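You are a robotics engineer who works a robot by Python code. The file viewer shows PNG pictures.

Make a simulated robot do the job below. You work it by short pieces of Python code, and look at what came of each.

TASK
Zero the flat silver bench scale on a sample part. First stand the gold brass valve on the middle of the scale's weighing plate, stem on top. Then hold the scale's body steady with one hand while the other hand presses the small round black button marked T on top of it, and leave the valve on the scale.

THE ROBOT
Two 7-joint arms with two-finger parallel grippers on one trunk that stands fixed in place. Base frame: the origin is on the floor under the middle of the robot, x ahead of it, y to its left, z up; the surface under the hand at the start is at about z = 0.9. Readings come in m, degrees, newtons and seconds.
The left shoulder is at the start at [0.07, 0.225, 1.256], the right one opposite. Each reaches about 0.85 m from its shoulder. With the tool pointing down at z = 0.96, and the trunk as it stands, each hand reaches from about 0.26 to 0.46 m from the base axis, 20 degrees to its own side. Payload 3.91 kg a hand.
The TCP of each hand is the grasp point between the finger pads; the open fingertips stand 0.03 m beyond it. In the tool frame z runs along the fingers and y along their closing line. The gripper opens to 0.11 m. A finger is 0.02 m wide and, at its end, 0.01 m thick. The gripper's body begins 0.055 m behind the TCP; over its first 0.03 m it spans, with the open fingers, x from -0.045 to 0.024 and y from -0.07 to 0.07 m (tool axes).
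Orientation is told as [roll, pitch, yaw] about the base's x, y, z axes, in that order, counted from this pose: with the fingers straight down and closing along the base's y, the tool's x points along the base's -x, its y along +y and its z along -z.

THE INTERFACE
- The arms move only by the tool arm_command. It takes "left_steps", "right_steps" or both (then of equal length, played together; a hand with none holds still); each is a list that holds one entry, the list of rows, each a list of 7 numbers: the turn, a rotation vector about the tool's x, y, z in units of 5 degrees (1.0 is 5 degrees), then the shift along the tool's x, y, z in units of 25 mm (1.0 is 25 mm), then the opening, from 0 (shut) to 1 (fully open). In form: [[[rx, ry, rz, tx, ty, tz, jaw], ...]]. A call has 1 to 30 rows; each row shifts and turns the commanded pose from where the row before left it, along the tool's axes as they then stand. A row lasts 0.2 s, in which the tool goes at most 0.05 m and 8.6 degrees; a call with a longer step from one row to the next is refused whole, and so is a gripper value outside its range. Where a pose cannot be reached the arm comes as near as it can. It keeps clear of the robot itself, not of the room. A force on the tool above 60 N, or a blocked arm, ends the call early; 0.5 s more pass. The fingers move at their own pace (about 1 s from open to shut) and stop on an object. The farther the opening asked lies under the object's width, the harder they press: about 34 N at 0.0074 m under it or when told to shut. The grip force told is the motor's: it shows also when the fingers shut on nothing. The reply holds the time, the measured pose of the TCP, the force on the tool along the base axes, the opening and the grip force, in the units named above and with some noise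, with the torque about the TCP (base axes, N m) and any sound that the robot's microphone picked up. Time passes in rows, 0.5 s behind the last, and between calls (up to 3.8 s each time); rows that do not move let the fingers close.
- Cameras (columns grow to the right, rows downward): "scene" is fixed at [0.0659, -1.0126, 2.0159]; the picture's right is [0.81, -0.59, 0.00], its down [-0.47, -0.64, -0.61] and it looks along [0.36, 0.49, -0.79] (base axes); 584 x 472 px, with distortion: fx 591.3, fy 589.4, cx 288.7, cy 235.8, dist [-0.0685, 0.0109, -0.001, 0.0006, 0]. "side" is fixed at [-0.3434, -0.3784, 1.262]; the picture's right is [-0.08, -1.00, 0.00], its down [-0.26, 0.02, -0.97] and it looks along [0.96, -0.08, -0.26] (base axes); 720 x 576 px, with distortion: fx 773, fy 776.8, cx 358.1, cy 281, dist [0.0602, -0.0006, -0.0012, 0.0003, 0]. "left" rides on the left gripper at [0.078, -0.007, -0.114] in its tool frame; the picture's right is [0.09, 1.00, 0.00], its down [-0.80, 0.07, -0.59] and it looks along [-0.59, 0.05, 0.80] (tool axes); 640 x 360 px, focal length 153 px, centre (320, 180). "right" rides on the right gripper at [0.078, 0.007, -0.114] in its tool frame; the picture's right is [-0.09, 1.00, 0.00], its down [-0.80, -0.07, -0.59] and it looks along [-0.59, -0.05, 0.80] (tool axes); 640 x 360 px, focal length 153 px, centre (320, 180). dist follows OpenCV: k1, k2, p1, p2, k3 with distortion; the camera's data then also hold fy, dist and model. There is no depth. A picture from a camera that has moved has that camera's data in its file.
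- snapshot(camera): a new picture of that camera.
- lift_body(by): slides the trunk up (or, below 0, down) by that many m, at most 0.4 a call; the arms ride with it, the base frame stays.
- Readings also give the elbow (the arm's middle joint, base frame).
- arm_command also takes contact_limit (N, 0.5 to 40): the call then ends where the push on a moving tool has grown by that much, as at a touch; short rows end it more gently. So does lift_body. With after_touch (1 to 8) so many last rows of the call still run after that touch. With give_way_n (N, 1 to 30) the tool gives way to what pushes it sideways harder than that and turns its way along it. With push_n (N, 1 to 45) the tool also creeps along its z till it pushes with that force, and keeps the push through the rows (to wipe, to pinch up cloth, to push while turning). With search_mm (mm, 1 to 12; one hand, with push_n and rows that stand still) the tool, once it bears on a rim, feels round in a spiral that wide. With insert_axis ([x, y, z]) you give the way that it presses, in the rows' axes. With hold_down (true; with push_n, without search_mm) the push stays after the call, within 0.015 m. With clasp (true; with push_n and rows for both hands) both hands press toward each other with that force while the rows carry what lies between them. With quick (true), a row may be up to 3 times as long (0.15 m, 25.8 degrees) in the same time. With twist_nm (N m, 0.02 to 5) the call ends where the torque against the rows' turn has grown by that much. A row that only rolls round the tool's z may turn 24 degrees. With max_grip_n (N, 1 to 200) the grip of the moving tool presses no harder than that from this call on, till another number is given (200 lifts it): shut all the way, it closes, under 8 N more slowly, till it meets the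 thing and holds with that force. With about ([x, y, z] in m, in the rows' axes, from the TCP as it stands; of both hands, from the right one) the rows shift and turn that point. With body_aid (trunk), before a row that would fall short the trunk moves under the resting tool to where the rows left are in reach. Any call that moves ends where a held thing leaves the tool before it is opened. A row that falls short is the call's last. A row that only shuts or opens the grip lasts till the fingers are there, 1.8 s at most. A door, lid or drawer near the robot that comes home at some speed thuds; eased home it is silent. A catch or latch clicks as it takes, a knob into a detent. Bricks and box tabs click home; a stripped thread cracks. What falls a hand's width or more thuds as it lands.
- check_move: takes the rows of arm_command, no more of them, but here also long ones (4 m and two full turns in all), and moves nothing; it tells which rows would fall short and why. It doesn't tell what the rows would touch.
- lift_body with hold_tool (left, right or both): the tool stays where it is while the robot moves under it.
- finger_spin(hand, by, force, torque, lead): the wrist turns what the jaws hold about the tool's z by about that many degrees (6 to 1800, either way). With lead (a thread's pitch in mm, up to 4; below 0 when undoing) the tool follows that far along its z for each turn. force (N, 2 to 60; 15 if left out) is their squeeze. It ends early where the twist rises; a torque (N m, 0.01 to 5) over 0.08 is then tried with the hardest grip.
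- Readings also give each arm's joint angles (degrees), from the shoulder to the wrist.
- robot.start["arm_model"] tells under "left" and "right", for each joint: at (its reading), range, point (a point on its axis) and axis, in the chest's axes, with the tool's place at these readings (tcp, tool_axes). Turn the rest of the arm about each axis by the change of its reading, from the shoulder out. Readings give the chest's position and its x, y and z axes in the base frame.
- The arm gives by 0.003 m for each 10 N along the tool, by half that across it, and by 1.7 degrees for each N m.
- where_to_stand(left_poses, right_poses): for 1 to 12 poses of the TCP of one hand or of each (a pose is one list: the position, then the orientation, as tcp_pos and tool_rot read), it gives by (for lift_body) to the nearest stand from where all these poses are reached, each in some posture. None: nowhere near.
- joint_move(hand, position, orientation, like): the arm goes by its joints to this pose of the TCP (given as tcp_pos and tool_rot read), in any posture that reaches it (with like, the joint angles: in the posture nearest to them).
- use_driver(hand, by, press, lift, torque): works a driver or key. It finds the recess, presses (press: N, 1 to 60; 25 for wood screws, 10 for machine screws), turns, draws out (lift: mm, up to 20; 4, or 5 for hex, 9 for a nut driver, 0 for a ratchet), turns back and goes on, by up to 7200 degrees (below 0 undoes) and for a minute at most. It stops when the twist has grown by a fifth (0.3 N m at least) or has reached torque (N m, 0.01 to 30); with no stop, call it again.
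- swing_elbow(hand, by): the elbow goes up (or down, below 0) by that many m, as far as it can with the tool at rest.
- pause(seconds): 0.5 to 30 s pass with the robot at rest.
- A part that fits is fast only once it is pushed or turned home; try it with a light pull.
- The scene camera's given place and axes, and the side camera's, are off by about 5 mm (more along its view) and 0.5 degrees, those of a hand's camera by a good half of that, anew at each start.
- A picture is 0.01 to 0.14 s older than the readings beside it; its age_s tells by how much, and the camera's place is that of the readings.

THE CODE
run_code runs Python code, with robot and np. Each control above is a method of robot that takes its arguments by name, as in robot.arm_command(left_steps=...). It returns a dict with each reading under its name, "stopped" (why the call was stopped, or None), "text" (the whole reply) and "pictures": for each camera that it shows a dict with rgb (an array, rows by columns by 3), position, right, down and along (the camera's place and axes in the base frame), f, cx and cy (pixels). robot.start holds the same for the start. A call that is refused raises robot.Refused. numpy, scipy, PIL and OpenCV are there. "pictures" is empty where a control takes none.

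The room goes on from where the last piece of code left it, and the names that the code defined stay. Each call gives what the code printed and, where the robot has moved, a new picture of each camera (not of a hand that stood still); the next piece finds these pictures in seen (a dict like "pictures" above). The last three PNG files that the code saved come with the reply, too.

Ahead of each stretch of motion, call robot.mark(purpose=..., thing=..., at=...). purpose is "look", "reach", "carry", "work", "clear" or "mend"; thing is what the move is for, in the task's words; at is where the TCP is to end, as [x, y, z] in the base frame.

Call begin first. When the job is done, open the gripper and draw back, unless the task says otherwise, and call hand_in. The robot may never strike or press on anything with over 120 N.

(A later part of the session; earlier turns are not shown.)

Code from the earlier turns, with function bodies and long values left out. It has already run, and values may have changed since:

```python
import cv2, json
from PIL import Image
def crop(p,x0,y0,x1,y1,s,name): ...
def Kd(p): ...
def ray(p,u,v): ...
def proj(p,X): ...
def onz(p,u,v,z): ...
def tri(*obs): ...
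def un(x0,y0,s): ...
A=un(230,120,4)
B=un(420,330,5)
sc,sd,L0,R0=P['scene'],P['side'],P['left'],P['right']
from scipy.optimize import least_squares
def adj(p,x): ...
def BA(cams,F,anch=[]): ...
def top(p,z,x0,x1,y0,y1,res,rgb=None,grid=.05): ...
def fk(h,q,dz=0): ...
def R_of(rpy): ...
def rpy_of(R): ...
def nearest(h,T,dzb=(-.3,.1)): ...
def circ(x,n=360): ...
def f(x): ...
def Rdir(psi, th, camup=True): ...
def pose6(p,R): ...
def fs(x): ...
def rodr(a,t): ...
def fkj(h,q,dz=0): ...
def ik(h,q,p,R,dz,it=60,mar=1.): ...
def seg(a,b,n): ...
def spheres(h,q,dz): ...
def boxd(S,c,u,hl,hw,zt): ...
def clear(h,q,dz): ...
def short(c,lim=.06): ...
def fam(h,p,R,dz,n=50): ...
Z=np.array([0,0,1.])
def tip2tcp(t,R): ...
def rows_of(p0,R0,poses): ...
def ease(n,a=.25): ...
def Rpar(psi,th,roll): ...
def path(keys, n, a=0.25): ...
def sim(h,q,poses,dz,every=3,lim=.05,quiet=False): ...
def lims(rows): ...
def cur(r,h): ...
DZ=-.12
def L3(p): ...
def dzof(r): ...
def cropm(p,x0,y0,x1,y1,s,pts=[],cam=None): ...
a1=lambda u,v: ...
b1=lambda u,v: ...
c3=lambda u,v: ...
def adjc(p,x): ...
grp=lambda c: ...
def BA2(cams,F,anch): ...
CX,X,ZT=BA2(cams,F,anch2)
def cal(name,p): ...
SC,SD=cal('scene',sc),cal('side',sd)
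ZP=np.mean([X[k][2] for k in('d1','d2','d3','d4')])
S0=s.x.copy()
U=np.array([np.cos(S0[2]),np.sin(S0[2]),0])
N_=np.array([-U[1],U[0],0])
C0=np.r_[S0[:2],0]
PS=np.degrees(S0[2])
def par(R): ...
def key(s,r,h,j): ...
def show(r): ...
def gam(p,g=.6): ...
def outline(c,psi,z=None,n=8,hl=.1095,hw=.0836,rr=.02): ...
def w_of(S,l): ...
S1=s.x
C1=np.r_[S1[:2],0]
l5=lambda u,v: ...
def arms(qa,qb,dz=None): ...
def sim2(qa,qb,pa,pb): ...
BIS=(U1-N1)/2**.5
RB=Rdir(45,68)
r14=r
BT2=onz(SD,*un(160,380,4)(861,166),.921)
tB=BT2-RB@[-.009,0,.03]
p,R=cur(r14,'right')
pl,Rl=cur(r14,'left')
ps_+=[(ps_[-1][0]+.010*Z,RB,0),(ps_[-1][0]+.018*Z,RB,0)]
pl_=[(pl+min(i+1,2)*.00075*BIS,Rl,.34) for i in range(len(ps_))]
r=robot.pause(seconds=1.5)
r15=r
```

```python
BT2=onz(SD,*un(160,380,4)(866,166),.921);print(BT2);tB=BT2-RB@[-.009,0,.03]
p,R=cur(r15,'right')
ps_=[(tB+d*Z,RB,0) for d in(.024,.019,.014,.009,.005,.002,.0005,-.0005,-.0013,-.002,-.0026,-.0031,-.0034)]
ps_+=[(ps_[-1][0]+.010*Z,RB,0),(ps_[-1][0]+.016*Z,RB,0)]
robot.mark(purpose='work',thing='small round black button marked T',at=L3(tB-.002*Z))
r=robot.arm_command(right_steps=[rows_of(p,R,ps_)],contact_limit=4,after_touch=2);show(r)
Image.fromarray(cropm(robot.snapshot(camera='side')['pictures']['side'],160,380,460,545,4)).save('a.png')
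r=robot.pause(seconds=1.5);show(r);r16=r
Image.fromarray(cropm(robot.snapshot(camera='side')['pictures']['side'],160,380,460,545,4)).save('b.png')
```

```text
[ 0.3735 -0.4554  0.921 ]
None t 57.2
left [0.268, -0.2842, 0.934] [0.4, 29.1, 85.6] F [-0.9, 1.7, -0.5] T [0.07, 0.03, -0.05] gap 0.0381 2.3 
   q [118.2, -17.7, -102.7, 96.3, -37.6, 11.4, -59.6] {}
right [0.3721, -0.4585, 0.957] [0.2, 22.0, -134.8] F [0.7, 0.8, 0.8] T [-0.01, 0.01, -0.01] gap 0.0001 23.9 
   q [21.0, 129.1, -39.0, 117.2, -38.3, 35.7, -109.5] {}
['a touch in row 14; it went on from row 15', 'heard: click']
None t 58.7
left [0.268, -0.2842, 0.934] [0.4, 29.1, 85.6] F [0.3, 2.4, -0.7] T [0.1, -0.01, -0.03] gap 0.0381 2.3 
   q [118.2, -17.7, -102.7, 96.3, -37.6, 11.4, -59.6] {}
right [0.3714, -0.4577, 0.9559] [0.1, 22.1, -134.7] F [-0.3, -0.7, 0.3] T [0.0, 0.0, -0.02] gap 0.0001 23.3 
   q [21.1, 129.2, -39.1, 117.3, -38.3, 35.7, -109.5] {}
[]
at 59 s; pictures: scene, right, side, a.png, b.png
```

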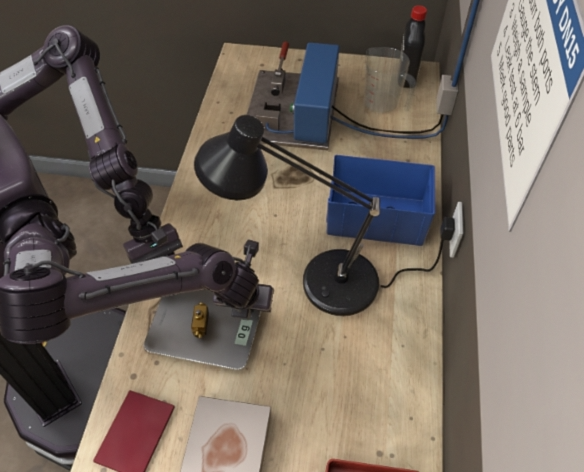

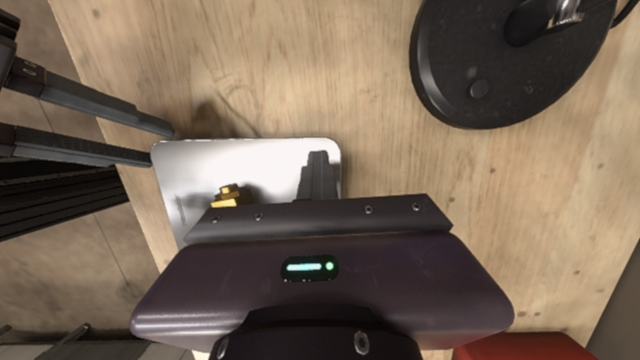

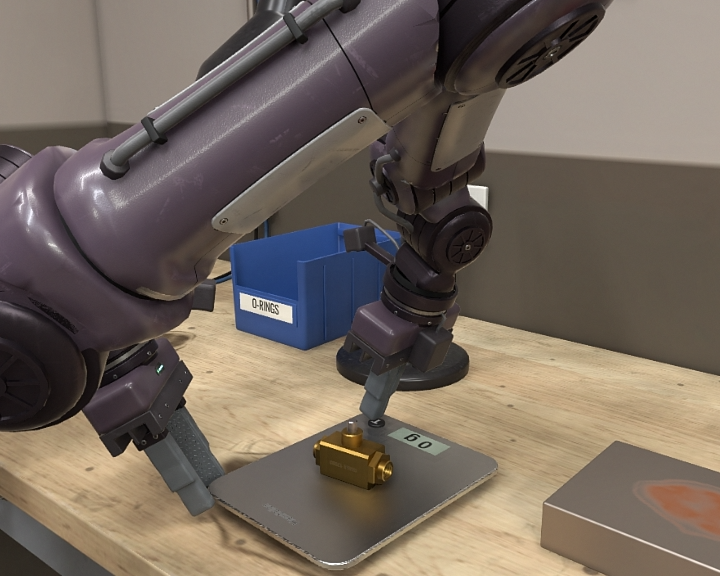

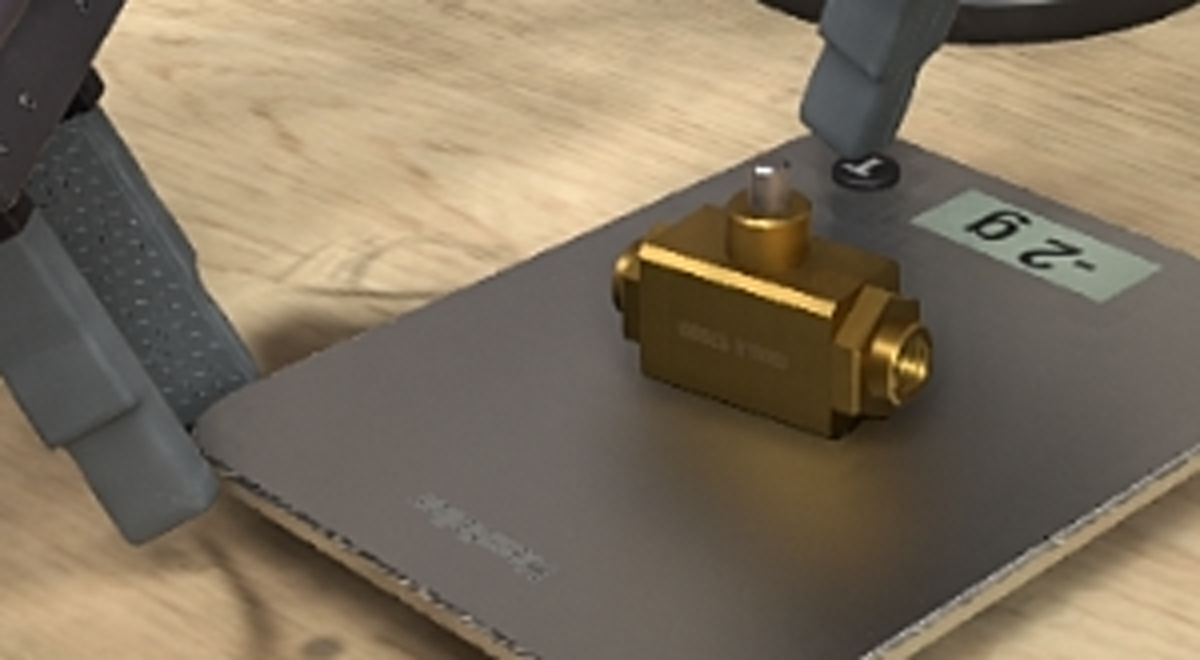

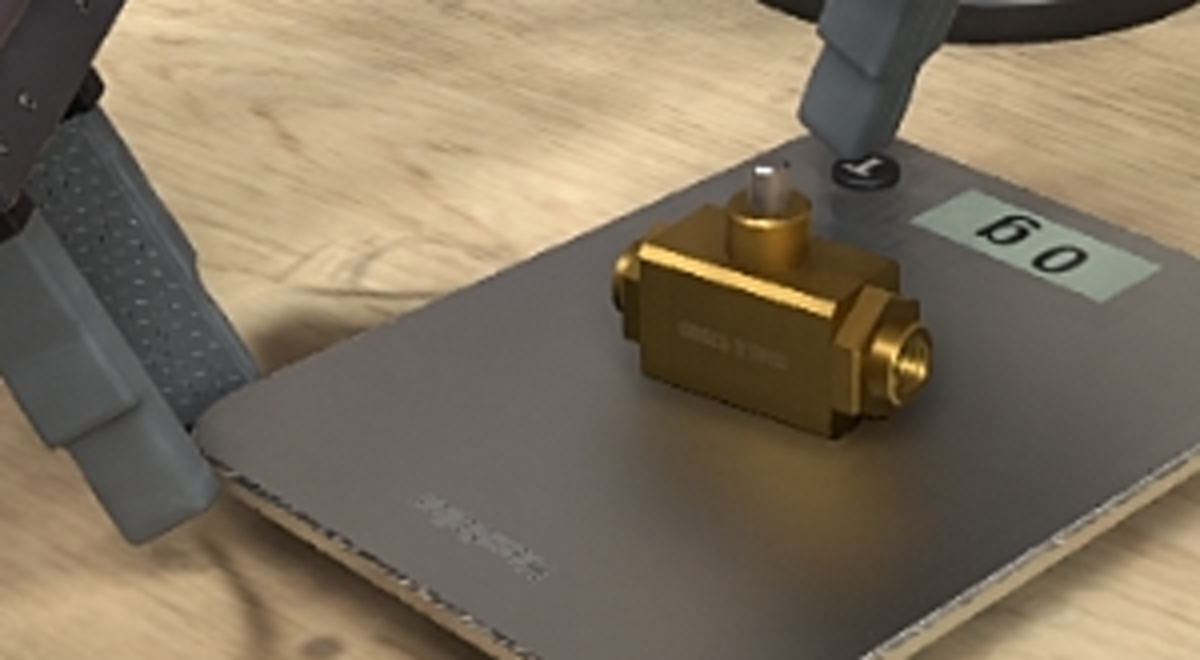

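```python
C2=C1+np.array([-.0005,-.004,0]);print('to go',(C0-C2)@U,(C0-C2)@N_)
pl,Rl=cur(r16,'left');c_up=pl+Rl@[.01,0,.03];print(c_up)
dL=np.array([.034,-.087,0]);PH=PS-45
def lp(s,n):
    thh=61+(37-61)*s;R=Rdir(PH,thh);o=min(1,s/.3);g=.038+o*.042
    c=c_up+BIS*(g-.038)/2+dL*max(0,(s-.1)/.9);c[2]=.9038+.02*np.cos(np.radians(thh))
    return c-R@[.01,0,.03],R,g/.11
pL=[(pl,Rl,.34)]*2+[lp(s,16) for s in ease(16,.25)]
qL=sim('left',r16['left_joint angles'],pL,DZ,every=3)
print(robot.check_move(left_steps=[rows_of(pl,Rl,pL)])['text'],lims(rows_of(pl,Rl,pL)))
C3=C2+dL;print('then',(C0-C3)@U,(C0-C3)@N_)
pr,Rr=cur(r16,'right')
pR=path([key(0,r16,'right',0),(.3,.37,-.485,1.0,30,70,0,.1),(1,.30,-.535,1.025,-25,82,0,.64)],18,.2)
qR=sim('right',r16['right_joint angles'],pR,DZ,every=3,lim=.07);sim2(r16['left_joint angles'],r16['right_joint angles'],pL,pR);print(lims(rows_of(pr,Rr,pR)))
for thu in(92,98):
    RU=Rdir(PS,thu);tU=tip2tcp(C3-.131*U+.907*Z,RU)
    pR2=path([(0,*pR[-1][0],-25,82,0,.64),(.6,*(tU+.008*U+.05*Z),PS+3,thu-2,0,.64),(1,*tU,PS,thu,0,.64)],10,.25)
    pR3=path([(0,*tU,PS,thu,0,.64),(1,*(tU+C0-C3+.01*U),PS,thu,0,.64)],4)
    print(thu);sim('right',qR,pR2+pR3,DZ,every=2,lim=.07)
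    print(robot.check_move(right_steps=[rows_of(pr,Rr,pR[1::2]+pR2+pR3)])['text'])
```

```text
to go 0.26842380409672234 -0.035376843978780055
[ 0.266  -0.3074  0.9127]
   2 [ 0.267 -0.285  0.935] [ 118.  -18. -103.   96.  -37.   11.  -59.] [0.32 0.11 1.26]  {}
   5 [ 0.27  -0.305  0.934] [ 116.  -19. -104.   94.  -34.    8.  -61.] [0.32 0.11 1.25]  {}
   8 [ 0.278 -0.333  0.933] [ 112.  -21. -105.   90.  -29.    6.  -63.] [0.33 0.1  1.24]  {'table': (0.049, 'body')}
   11 [ 0.287 -0.354  0.932] [ 109.  -21. -107.   87.  -24.    3.  -66.] [0.33 0.1  1.22]  {'table': (0.041, 'body')}
   14 [ 0.296 -0.375  0.931] [ 105.  -22. -109.   83.  -18.    1.  -69.] [0.33 0.1  1.2 ]  {'table': (0.032, 'body')}
   17 [ 0.301 -0.385  0.93 ] [ 101.  -22. -108.   81.  -18.    0.  -73.] [0.34 0.1  1.18]  {'table': (0.028, 'body')}
left worst {'table': (0.028, 'body', 17)}
every row is in reach (np.float64(1.86), np.float64(0.0126))
then 0.18054337078426047 -0.003721995364168886
   2 [ 0.371 -0.468  0.975] [  22.  130.  -38.  116.  -40.   37. -106.] [ 0.02 -0.46  1.31]  {}
   5 [ 0.37  -0.485  1.   ] [ 24. 133. -36. 115. -44.  37. -97.] [ 0.01 -0.45  1.32]  {'lamp': (0.057, 'cam')}
   8 [ 0.362 -0.501  1.011] [ 25. 134. -36. 115. -47.  35. -87.] [ 0.   -0.45  1.32]  {'lamp': (0.06, 'cam')}
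   11 [ 0.344 -0.515  1.02 ] [ 26. 136. -35. 116. -52.  33. -75.] [-0.01 -0.44  1.33]  {}
   14 [ 0.317 -0.529  1.024] [ 26. 138. -35. 116. -58.  33. -61.] [-0.01 -0.43  1.34]  {}
   17 [ 0.3   -0.535  1.025] [ 27. 139. -36. 116. -61.  33. -54.] [-0.01 -0.43  1.34]  {}
right worst {'lamp': (0.056, 'cam', 6)}
arms (0.083, 'cam', 'body') 13
(np.float64(6.08), np.float64(0.0123))
92
   1 [ 0.278 -0.499  1.02 ] [ 31. 140. -35. 124. -64.  33. -44.] [-0.03 -0.43  1.34]  {}
   3 [ 0.244 -0.445  1.005] [ 37. 142. -35. 135. -67.  34. -27.] [-0.05 -0.42  1.33]  {}
   5 [ 0.229 -0.422  0.985] [ 39. 141. -37. 140. -67.  33. -19.] [-0.06 -0.42  1.32]  {}
   7 [ 0.225 -0.417  0.956] [ 38. 138. -41. 141. -65.  28. -16.] [-0.05 -0.44  1.31]  {}
   9 [ 0.225 -0.416  0.937] [ 37. 136. -44. 141. -63.  25. -15.] [-0.04 -0.44  1.31]  {}
   11 [ 0.286 -0.489  0.937] [ 24. 127. -38. 120. -66.  26. -25.] [ 0.02 -0.47  1.3 ]  {'lamp': (0.067, 'j5')}
   13 [ 0.347 -0.562  0.937] [  3. 119. -22.  96. -70.  29. -37.] [ 0.08 -0.49  1.28]  {}
right worst {'lamp': (0.067, 'j5', 11)}
every row is in reach
98
   1 [ 0.279 -0.5    1.02 ] [ 29. 140. -34. 122. -65.  35. -45.] [-0.02 -0.43  1.34]  {}
   3 [ 0.246 -0.447  1.005] [ 32. 140. -33. 131. -69.  38. -30.] [-0.03 -0.43  1.33]  {'lamp': (0.069, 'j6')}
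   5 [ 0.231 -0.424  0.985] [ 34. 138. -35. 135. -69.  38. -22.] [-0.04 -0.43  1.32]  {}
   7 [ 0.227 -0.419  0.955] [ 33. 135. -40. 136. -66.  34. -18.] [-0.03 -0.45  1.31]  {}
   9 [ 0.227 -0.419  0.937] [ 33. 133. -43. 136. -65.  30. -18.] [-0.02 -0.45  1.31]  {}
   11 [ 0.288 -0.492  0.937] [ 18. 125. -34. 115. -68.  32. -28.] [ 0.04 -0.48  1.3 ]  {'lamp': (0.064, 'j5')}
   13 [ 0.349 -0.564  0.937] [ -8. 121. -16.  90. -71.  37. -41.] [ 0.11 -0.49  1.28]  {}
right worst {'lamp': (0.064, 'j5', 11)}
every row is in reach
at 59 s; pictures: scene, side
```

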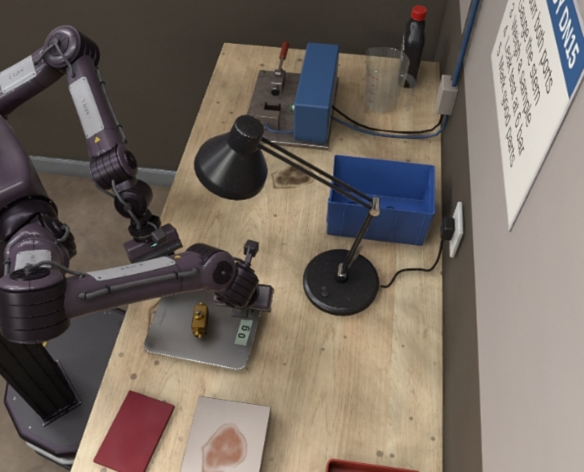

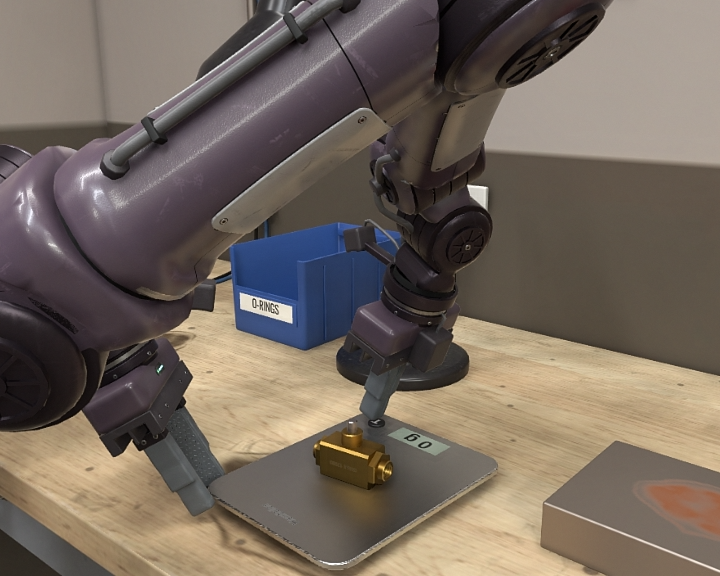

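```python
pL2=[(p,R,pL[min(i+1,len(pL)-1)][2]) for i,(p,R,j) in enumerate(pL)]
robot.mark(purpose='work',thing='flat silver bench scale: slide it back to its place',at=L3(pL[-1][0]))
r=robot.arm_command(left_steps=[rows_of(pl,Rl,pL2)],right_steps=[rows_of(pr,Rr,pR)]);show(r);r17=r;print(pL[-1][0])
Image.fromarray(cropm(robot.snapshot(camera='side')['pictures']['side'],260,380,610,576,4,list(outline(C3,S1[2])),SD)).save('a.png')
```

```text
None t 62.6
left [0.2988, -0.3844, 0.9344] [0.6, 53.1, 86.0] F [-2.1, 7.5, 5.4] T [0.01, 0.2, -0.33] gap 0.0804 1.3 
   q [98.8, -20.2, -104.9, 82.4, -20.8, -0.2, -76.3] {'table': (0.035, 'body')}
right [0.2986, -0.5363, 1.0254] [-0.2, 8.1, 154.9] F [0.1, -0.4, -0.3] T [-0.02, -0.01, 0.05] gap 0.0687 0.1 
   q [31.5, 134.4, -35.0, 115.1, -68.8, 30.8, -56.5] {}
[]
[ 0.3005 -0.3855  0.9298]
at 63 s; pictures: scene, right, left, side, a.png
```

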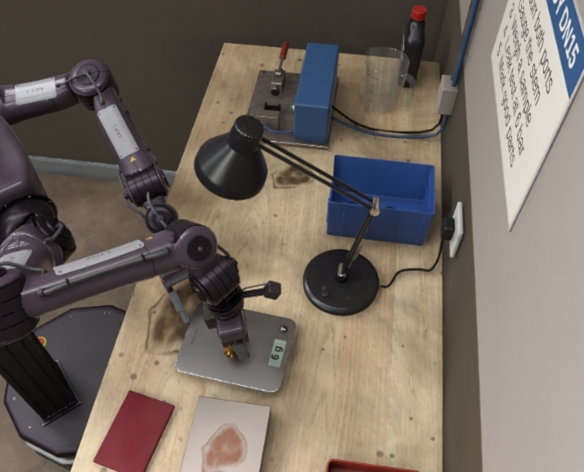

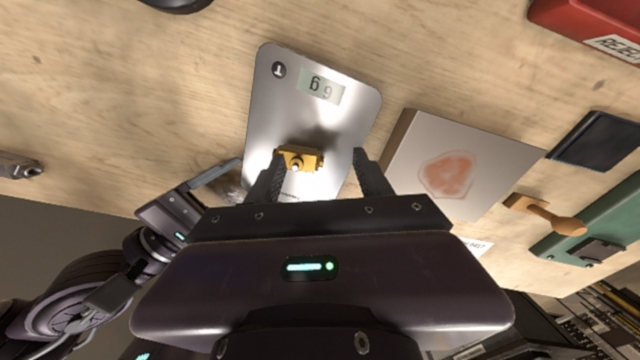

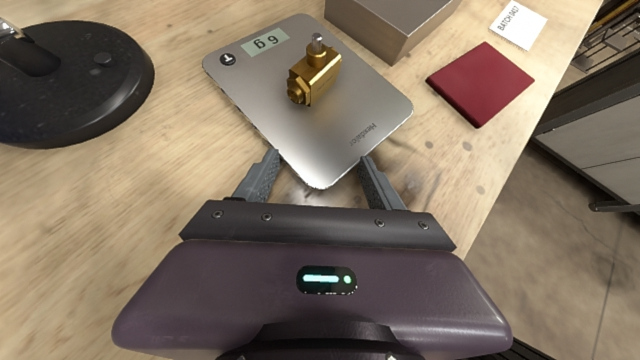

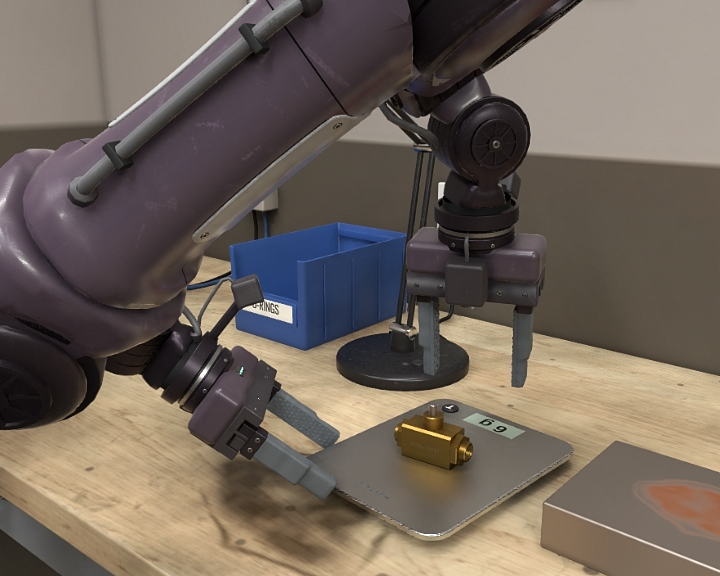

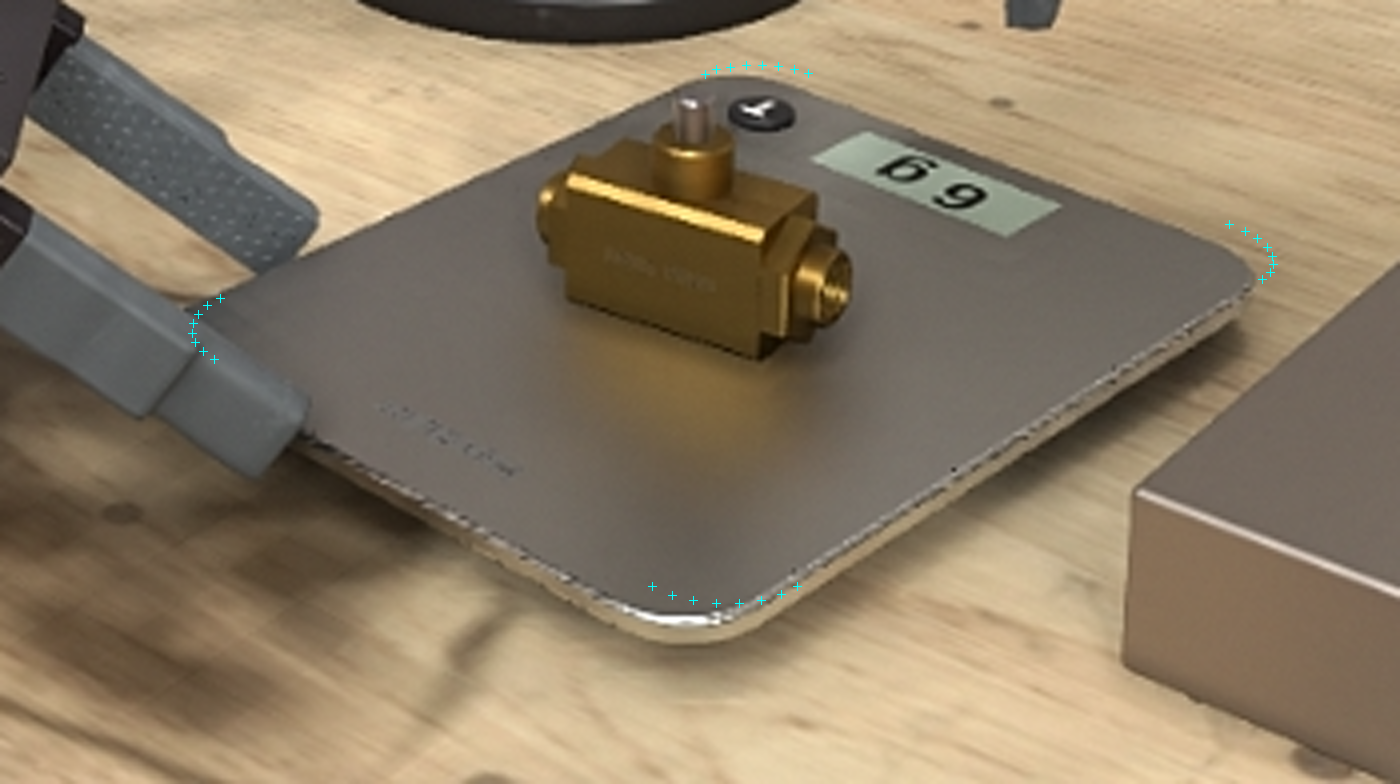

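```python
s7=un(260,380,4)
E={'near':[(380,473),(470,522),(580,583)],'left':[(340,240),(480,176),(640,101)],'far':[(830,104),(1000,169),(1190,236)],'right':[(800,575),(950,484),(1180,338)]}
E={k:np.array([onz(SD,*s7(*p),ZP)[:2] for p in v]) for k,v in E.items()}
s=least_squares(fs,np.r_[C3[:2],S0[2:]]);S3=s.x;C3=np.r_[S3[:2],0];print(S3,np.degrees(S3[2]),(C0-C3)@U,(C0-C3)@N_)
thu=95;RU=Rdir(PS,thu);tU=tip2tcp(C3-.130*U+.9065*Z,RU)
wL=np.array([.36,-.15,1.06])
pL=path([key(0,r17,'left',.73),(.25,.305,-.335,.965,PH,39,0,.85),(1,*wL,-80,50,0,1)],12,.2)
pR=path([key(0,r17,'right',.64),(.65,*(tU+.008*U+.05*Z),PS+3,thu-2,0,.64),(1,*tU,PS,thu,0,.64)],11,.3);pR=[(*cur(r17,'right'),.64)]*2+pR;pL+=pL[-1:]
sim('left',r17['left_joint angles'],pL,DZ,quiet=True,lim=.08);sim('right',r17['right_joint angles'],pR,DZ,every=4,lim=.08);sim2(r17['left_joint angles'],r17['right_joint angles'],pL,pR)
rl,rr=rows_of(*cur(r17,'left'),pL),rows_of(*cur(r17,'right'),pR);print(lims(rl),lims(rr))
ck=robot.check_move(left_steps=[rl],right_steps=[rr])['text'];print(ck)
if ck=='every row is in reach':
    robot.mark(purpose='reach',thing='flat silver bench scale (right hand; the left hand draws back)',at=L3(tU))
    r=robot.arm_command(left_steps=[rl],right_steps=[rr]);show(r);r18=r;print(tU)
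```

```text
[ 0.3038 -0.5059 -0.8671  0.1074  0.084 ] -49.68069997965976 0.19080103959569875 -0.004354936830508687
left worst {'table': (0.036, 'body', 0)}
   3 [ 0.282 -0.508  1.024] [ 34. 135. -34. 120. -71.  32. -49.] [-0.03 -0.44  1.32]  {}
   7 [ 0.229 -0.421  0.994] [ 42. 136. -35. 138. -75.  35. -23.] [-0.06 -0.44  1.3 ]  {'lamp': (0.079, 'j6')}
   11 [ 0.22  -0.41   0.942] [ 41. 132. -44. 140. -70.  27. -16.] [-0.04 -0.46  1.29]  {}
   12 [ 0.22  -0.41   0.936] [ 41. 131. -45. 140. -70.  26. -16.] [-0.04 -0.46  1.29]  {}
right worst {'lamp': (0.072, 'j6', 5)}
arms (0.092, 'cam', 'body') 0
(np.float64(3.03), np.float64(0.0306)) (np.float64(4.82), np.float64(0.0313))
every row is in reach
None t 65.7
left [0.3582, -0.149, 1.0568] [-0.5, 40.3, 100.5] F [0.5, 0.2, 0.0] T [-0.01, 0.01, -0.03] gap 0.1096 0.1 
   q [119.3, 19.7, -92.8, 117.8, -45.2, 8.7, -57.8] {}
right [0.22, -0.4093, 0.9363] [0.2, -5.0, 131.2] F [-0.8, -0.1, -0.4] T [-0.01, 0.0, 0.0] gap 0.0687 0.1 
   q [41.5, 131.7, -45.0, 141.2, -69.9, 26.3, -15.7] {}
[]
[ 0.22   -0.41    0.9364]
at 66 s; pictures: scene, right, left, side
```

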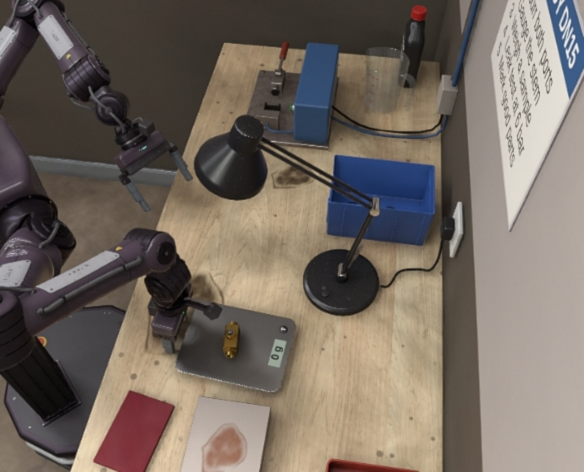

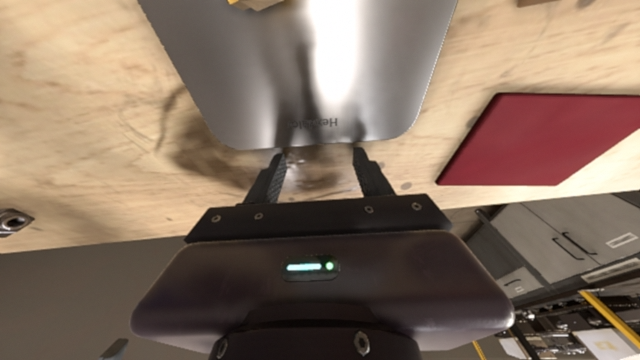

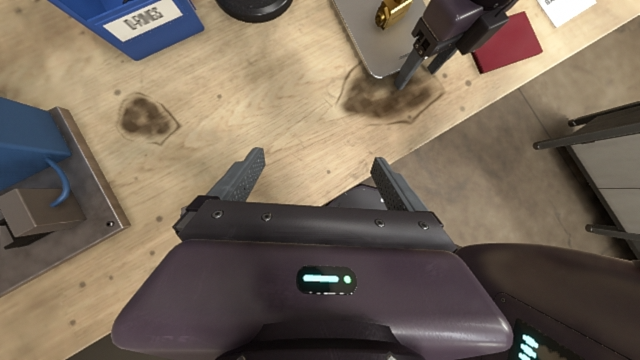

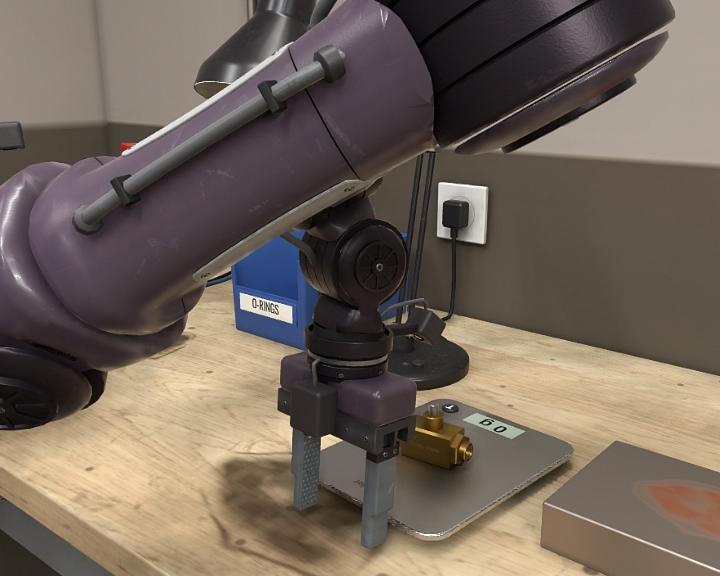

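```python
RU2=Rdir(PS,91);tE=tip2tcp(C0-.120*U+.9065*Z,RU2)
pr,Rr=cur(r18,'right')
pR=path([(0,*pr,PS,95,0,.64),(1,*tE,PS,91,0,.64)],17,.25)
wR=np.array([.27,-.54,1.06])
pR2=path([(0,*tE,PS,91,0,.64),(.3,*(tE-.02*U+.02*Z),PS,89,0,.75),(1,*wR,PS,82,0,1)],8,.3)
sim('right',r18['right_joint angles'],pR+pR2,DZ,every=4,lim=.08)
print(lims(rows_of(pr,Rr,pR+pR2)))
ck=robot.check_move(right_steps=[rows_of(pr,Rr,pR+pR2)])['text'];print(ck)
if ck=='every row is in reach':
    robot.mark(purpose='work',thing='flat silver bench scale: slide it back to its place',at=L3(tE))
    r=robot.arm_command(right_steps=[rows_of(pr,Rr,pR)]);show(r)
    if not r['stopped']:
        robot.mark(purpose='clear',thing='flat silver bench scale',at=L3(wR))
        r=robot.arm_command(right_steps=[rows_of(*cur(r,'right'),pR2)]);show(r)
    r19=r
    q=robot.snapshot(camera='side')['pictures']['side'];Image.fromarray(cropm(q,420,330,690,480,5,list(outline(C0,S0[2])),SD)).save('a.png')
    q=robot.snapshot(camera='scene')['pictures']['scene'];Image.fromarray(cropm(q,250,300,400,425,7,list(outline(C0,S0[2]))+[C0+.97*Z],SC)).save('b.png')
```

```text
3 [ 0.242 -0.436  0.936] [ 37. 128. -44. 134. -71.  25. -20.] [-0.02 -0.47  1.28]  {}
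   7 [ 0.279 -0.48   0.936] [ 30. 123. -39. 121. -72.  24. -26.] [ 0.01 -0.48  1.28]  {'lamp': (0.067, 'j5'), 'block': (0.079, 'body')}
   11 [ 0.316 -0.525  0.936] [ 21. 118. -32. 108. -75.  23. -33.] [ 0.04 -0.5   1.26]  {'lamp': (0.07, 'j5'), 'block': (0.075, 'body')}
   15 [ 0.345 -0.56   0.936] [ 10. 114. -22.  96. -77.  23. -39.] [ 0.07 -0.5   1.25]  {'block': (0.073, 'body')}
   19 [ 0.332 -0.547  0.96 ] [ 19. 118. -27. 103. -77.  23. -36.] [ 0.04 -0.49  1.27]  {'lamp': (0.072, 'j5')}
   23 [ 0.277 -0.54   1.049] [ 36. 133. -32. 114. -80.  29. -38.] [-0.03 -0.45  1.3 ]  {}
   24 [ 0.27 -0.54  1.06] [ 37. 134. -32. 114. -81.  30. -39.] [-0.04 -0.45  1.31]  {}
right worst {'lamp': (0.066, 'j5', 8), 'block': (0.072, 'body', 16)}
(np.float64(1.72), np.float64(0.0314))
every row is in reach
None t 69.5
left [0.3578, -0.1487, 1.0567] [-0.5, 40.3, 100.4] F [0.6, -0.3, 0.0] T [-0.02, 0.02, 0.01] gap 0.1096 0.1 
   q [119.2, 19.6, -92.9, 117.8, -45.1, 8.7, -57.9] {}
right [0.3479, -0.5606, 0.9375] [0.1, -1.6, 131.3] F [-4.0, 4.1, 0.9] T [0.06, 0.08, 0.0] gap 0.0687 0.0 
   q [3.5, 121.2, -23.6, 97.9, -67.2, 29.4, -35.4] {}
[]
None t 71.6
left [0.3581, -0.1491, 1.0565] [-0.5, 40.2, 100.4] F [-1.8, 0.0, 0.4] T [0.0, -0.03, 0.01] gap 0.1096 0.1 
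   q [119.2, 19.6, -92.9, 117.8, -45.1, 8.7, -58.0] {}
right [0.2694, -0.5419, 1.06] [-0.1, 8.4, 131.0] F [-0.5, -0.6, -0.3] T [0.06, -0.02, 0.0] gap 0.108 0.1 
   q [33.5, 141.3, -34.6, 116.3, -71.9, 34.2, -36.3] {}
[]
at 72 s; pictures: scene, right, side, a.png, b.png
```

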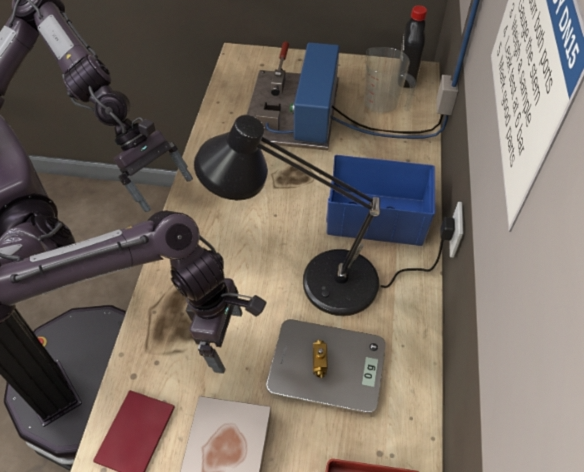

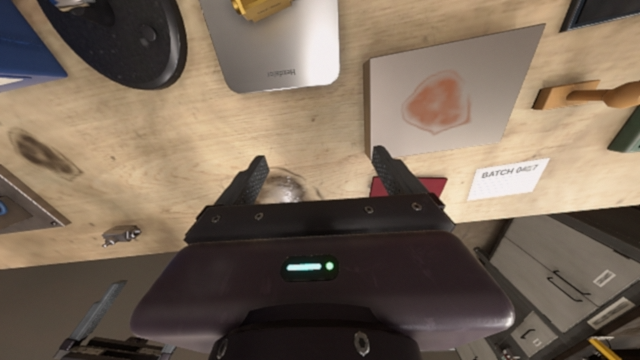

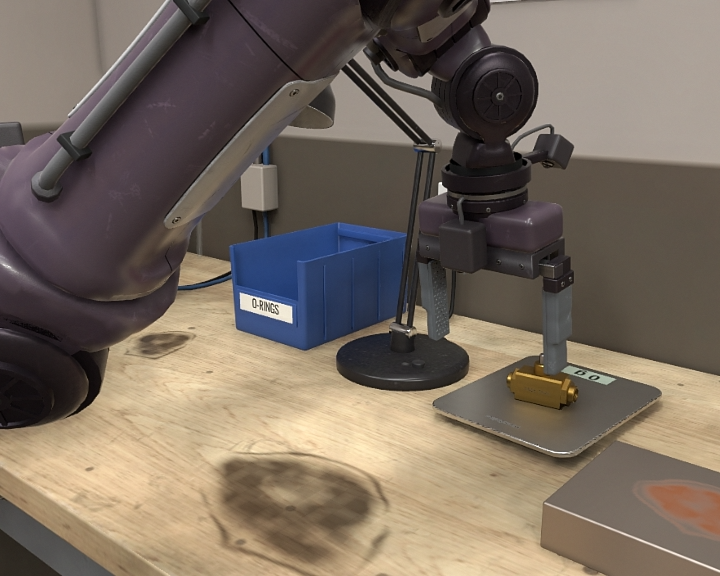

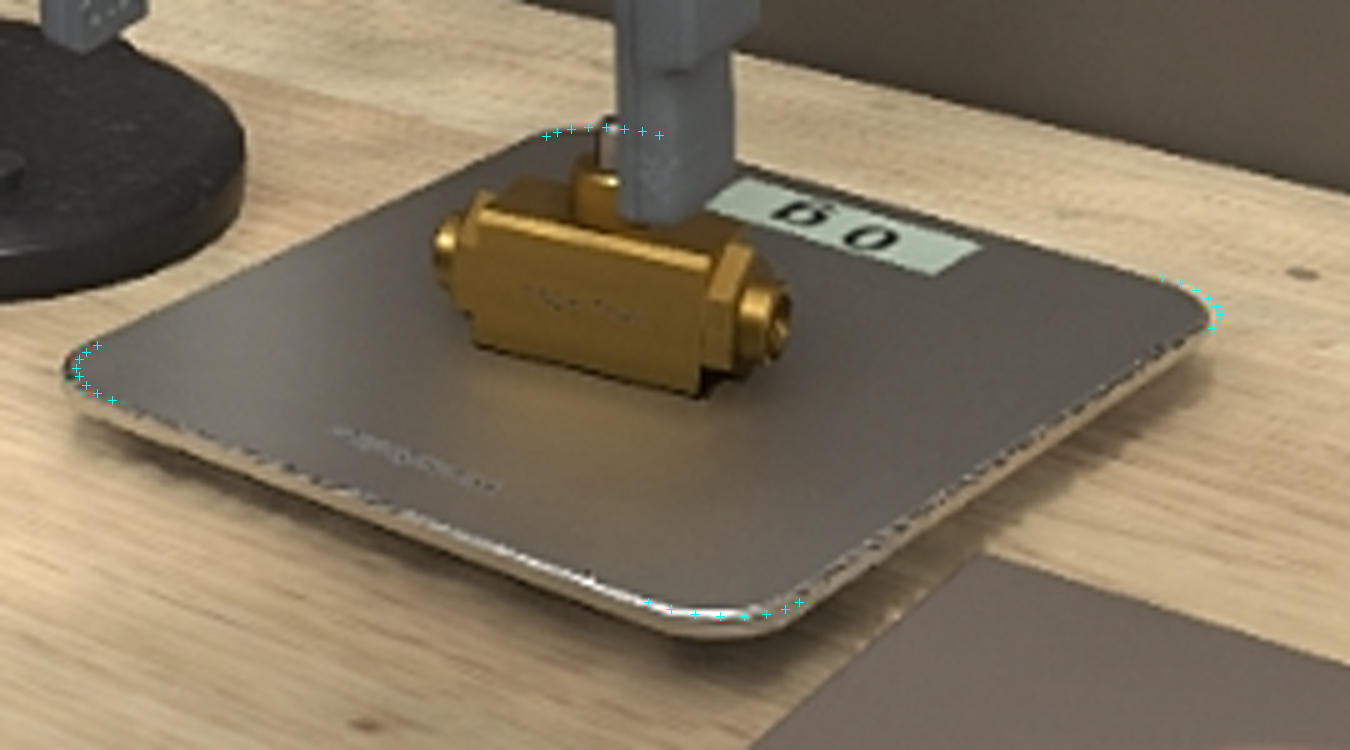

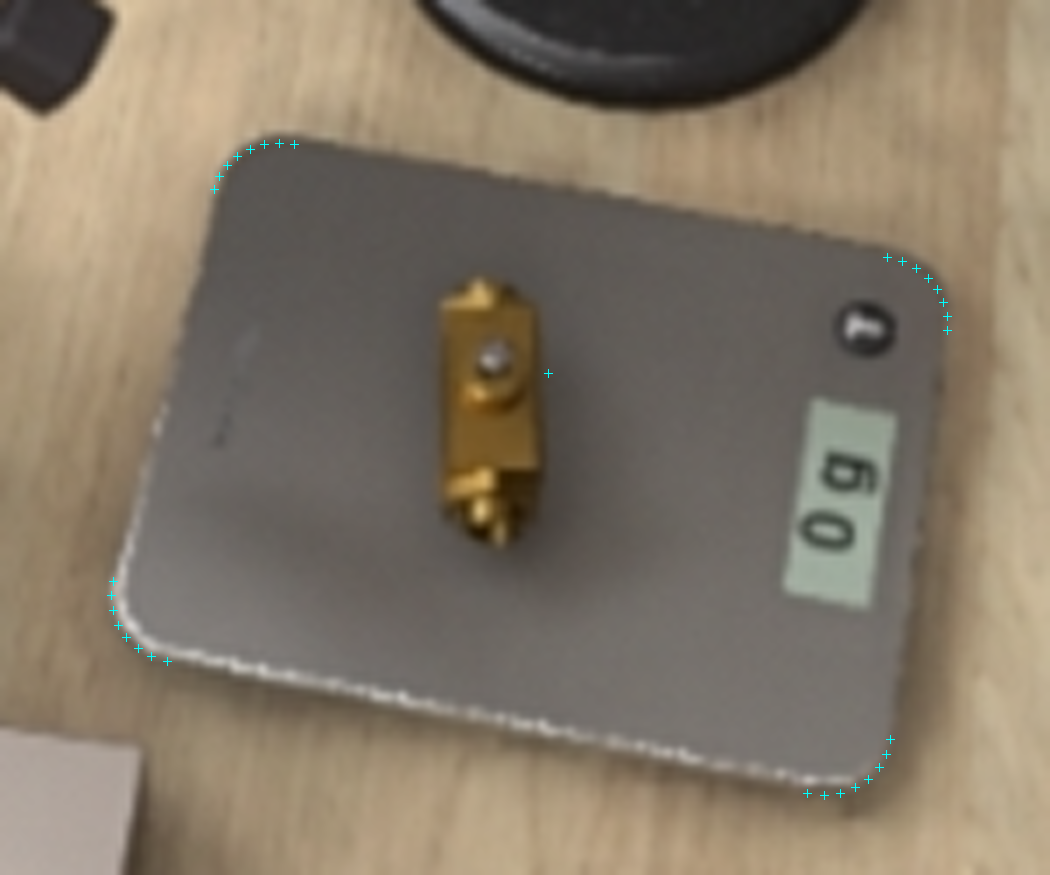

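```python
c9=un(250,300,7)
st_=onz(SC,*c9(493,357),ZP+.0518);bt=onz(SC,*c9(865,329),.921);sh=bt-onz(SC,*A(575,911),.921)
print('scale shift',sh,'valve from plate centre (long, across)',(st_-C0-sh)@U,(st_-C0-sh)@N_)
b0,b1_=onz(SD,*B(475,345),ZP),onz(SD,*B(700,396),ZP);m=(b0+b1_)/2;d=(b0-b1_)/np.linalg.norm(b0-b1_);c=m+.0145*np.array([d[1],-d[0],0]);print('by side camera',(c-C0-sh)@U,(c-C0-sh)@N_)
q=robot.snapshot(camera='scene')['pictures']['scene']['rgb']
df=np.clip(abs(q.astype(int)-sc['rgb'].astype(int))*3,0,255).astype(np.uint8)
Image.fromarray(cv2.resize(df,None,fx=2,fy=2)).save('a.png')
R19=cal('right',seen['right']);Image.fromarray(cropm(seen['right'],80,205,170,265,10,[X['stem2']],R19)).save('b.png')
```

```text
scale shift [0.0008 0.0016 0.    ] valve from plate centre (long, across) -0.015055616265682139 0.0001845105103703865
by side camera -0.01128961312699072 0.002446965596487842
at 72 s; pictures: a.png, b.png
```

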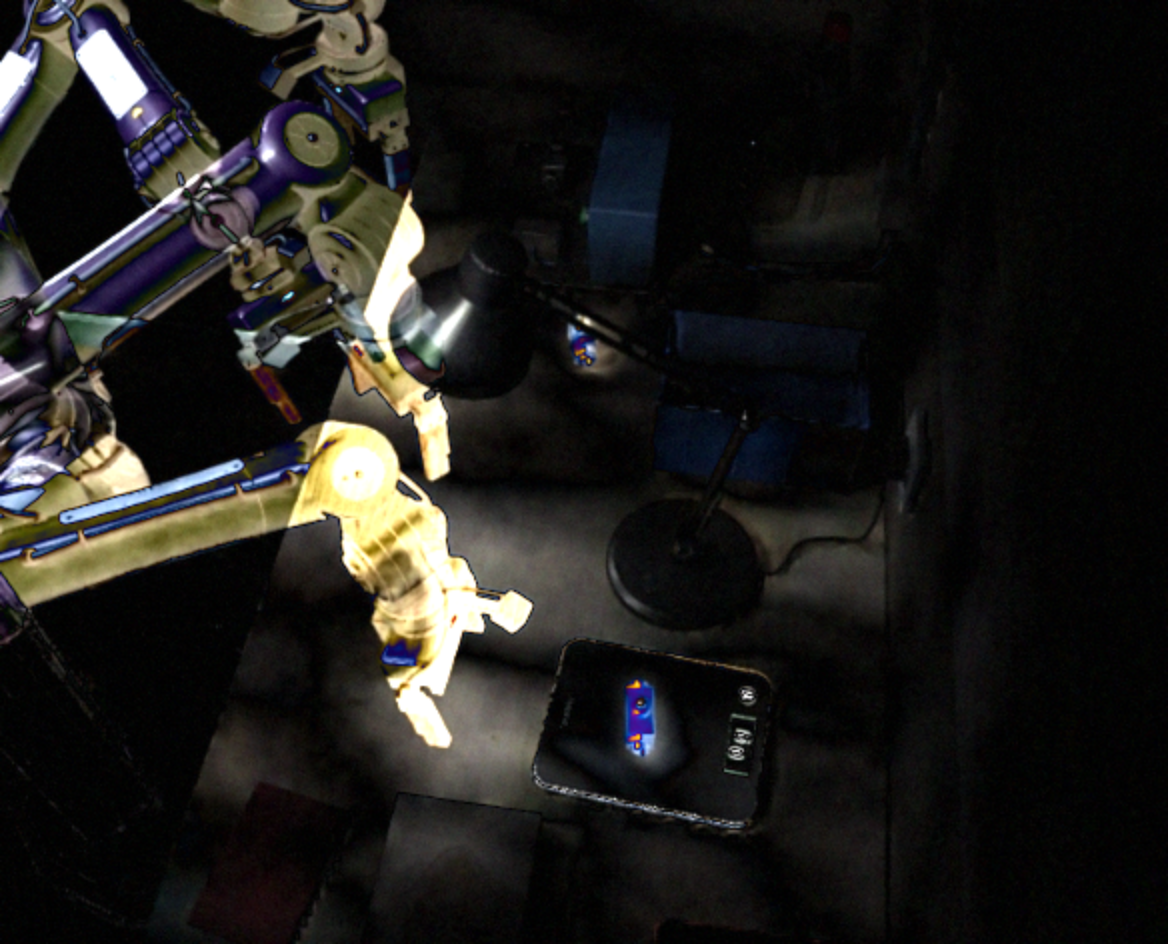

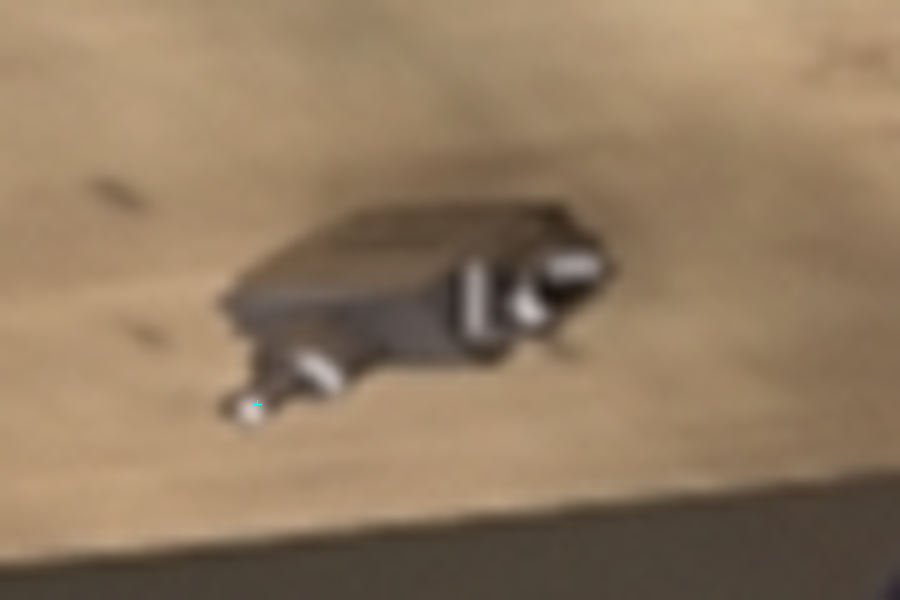

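Request:
hand_in()

```text
Handed in.
```

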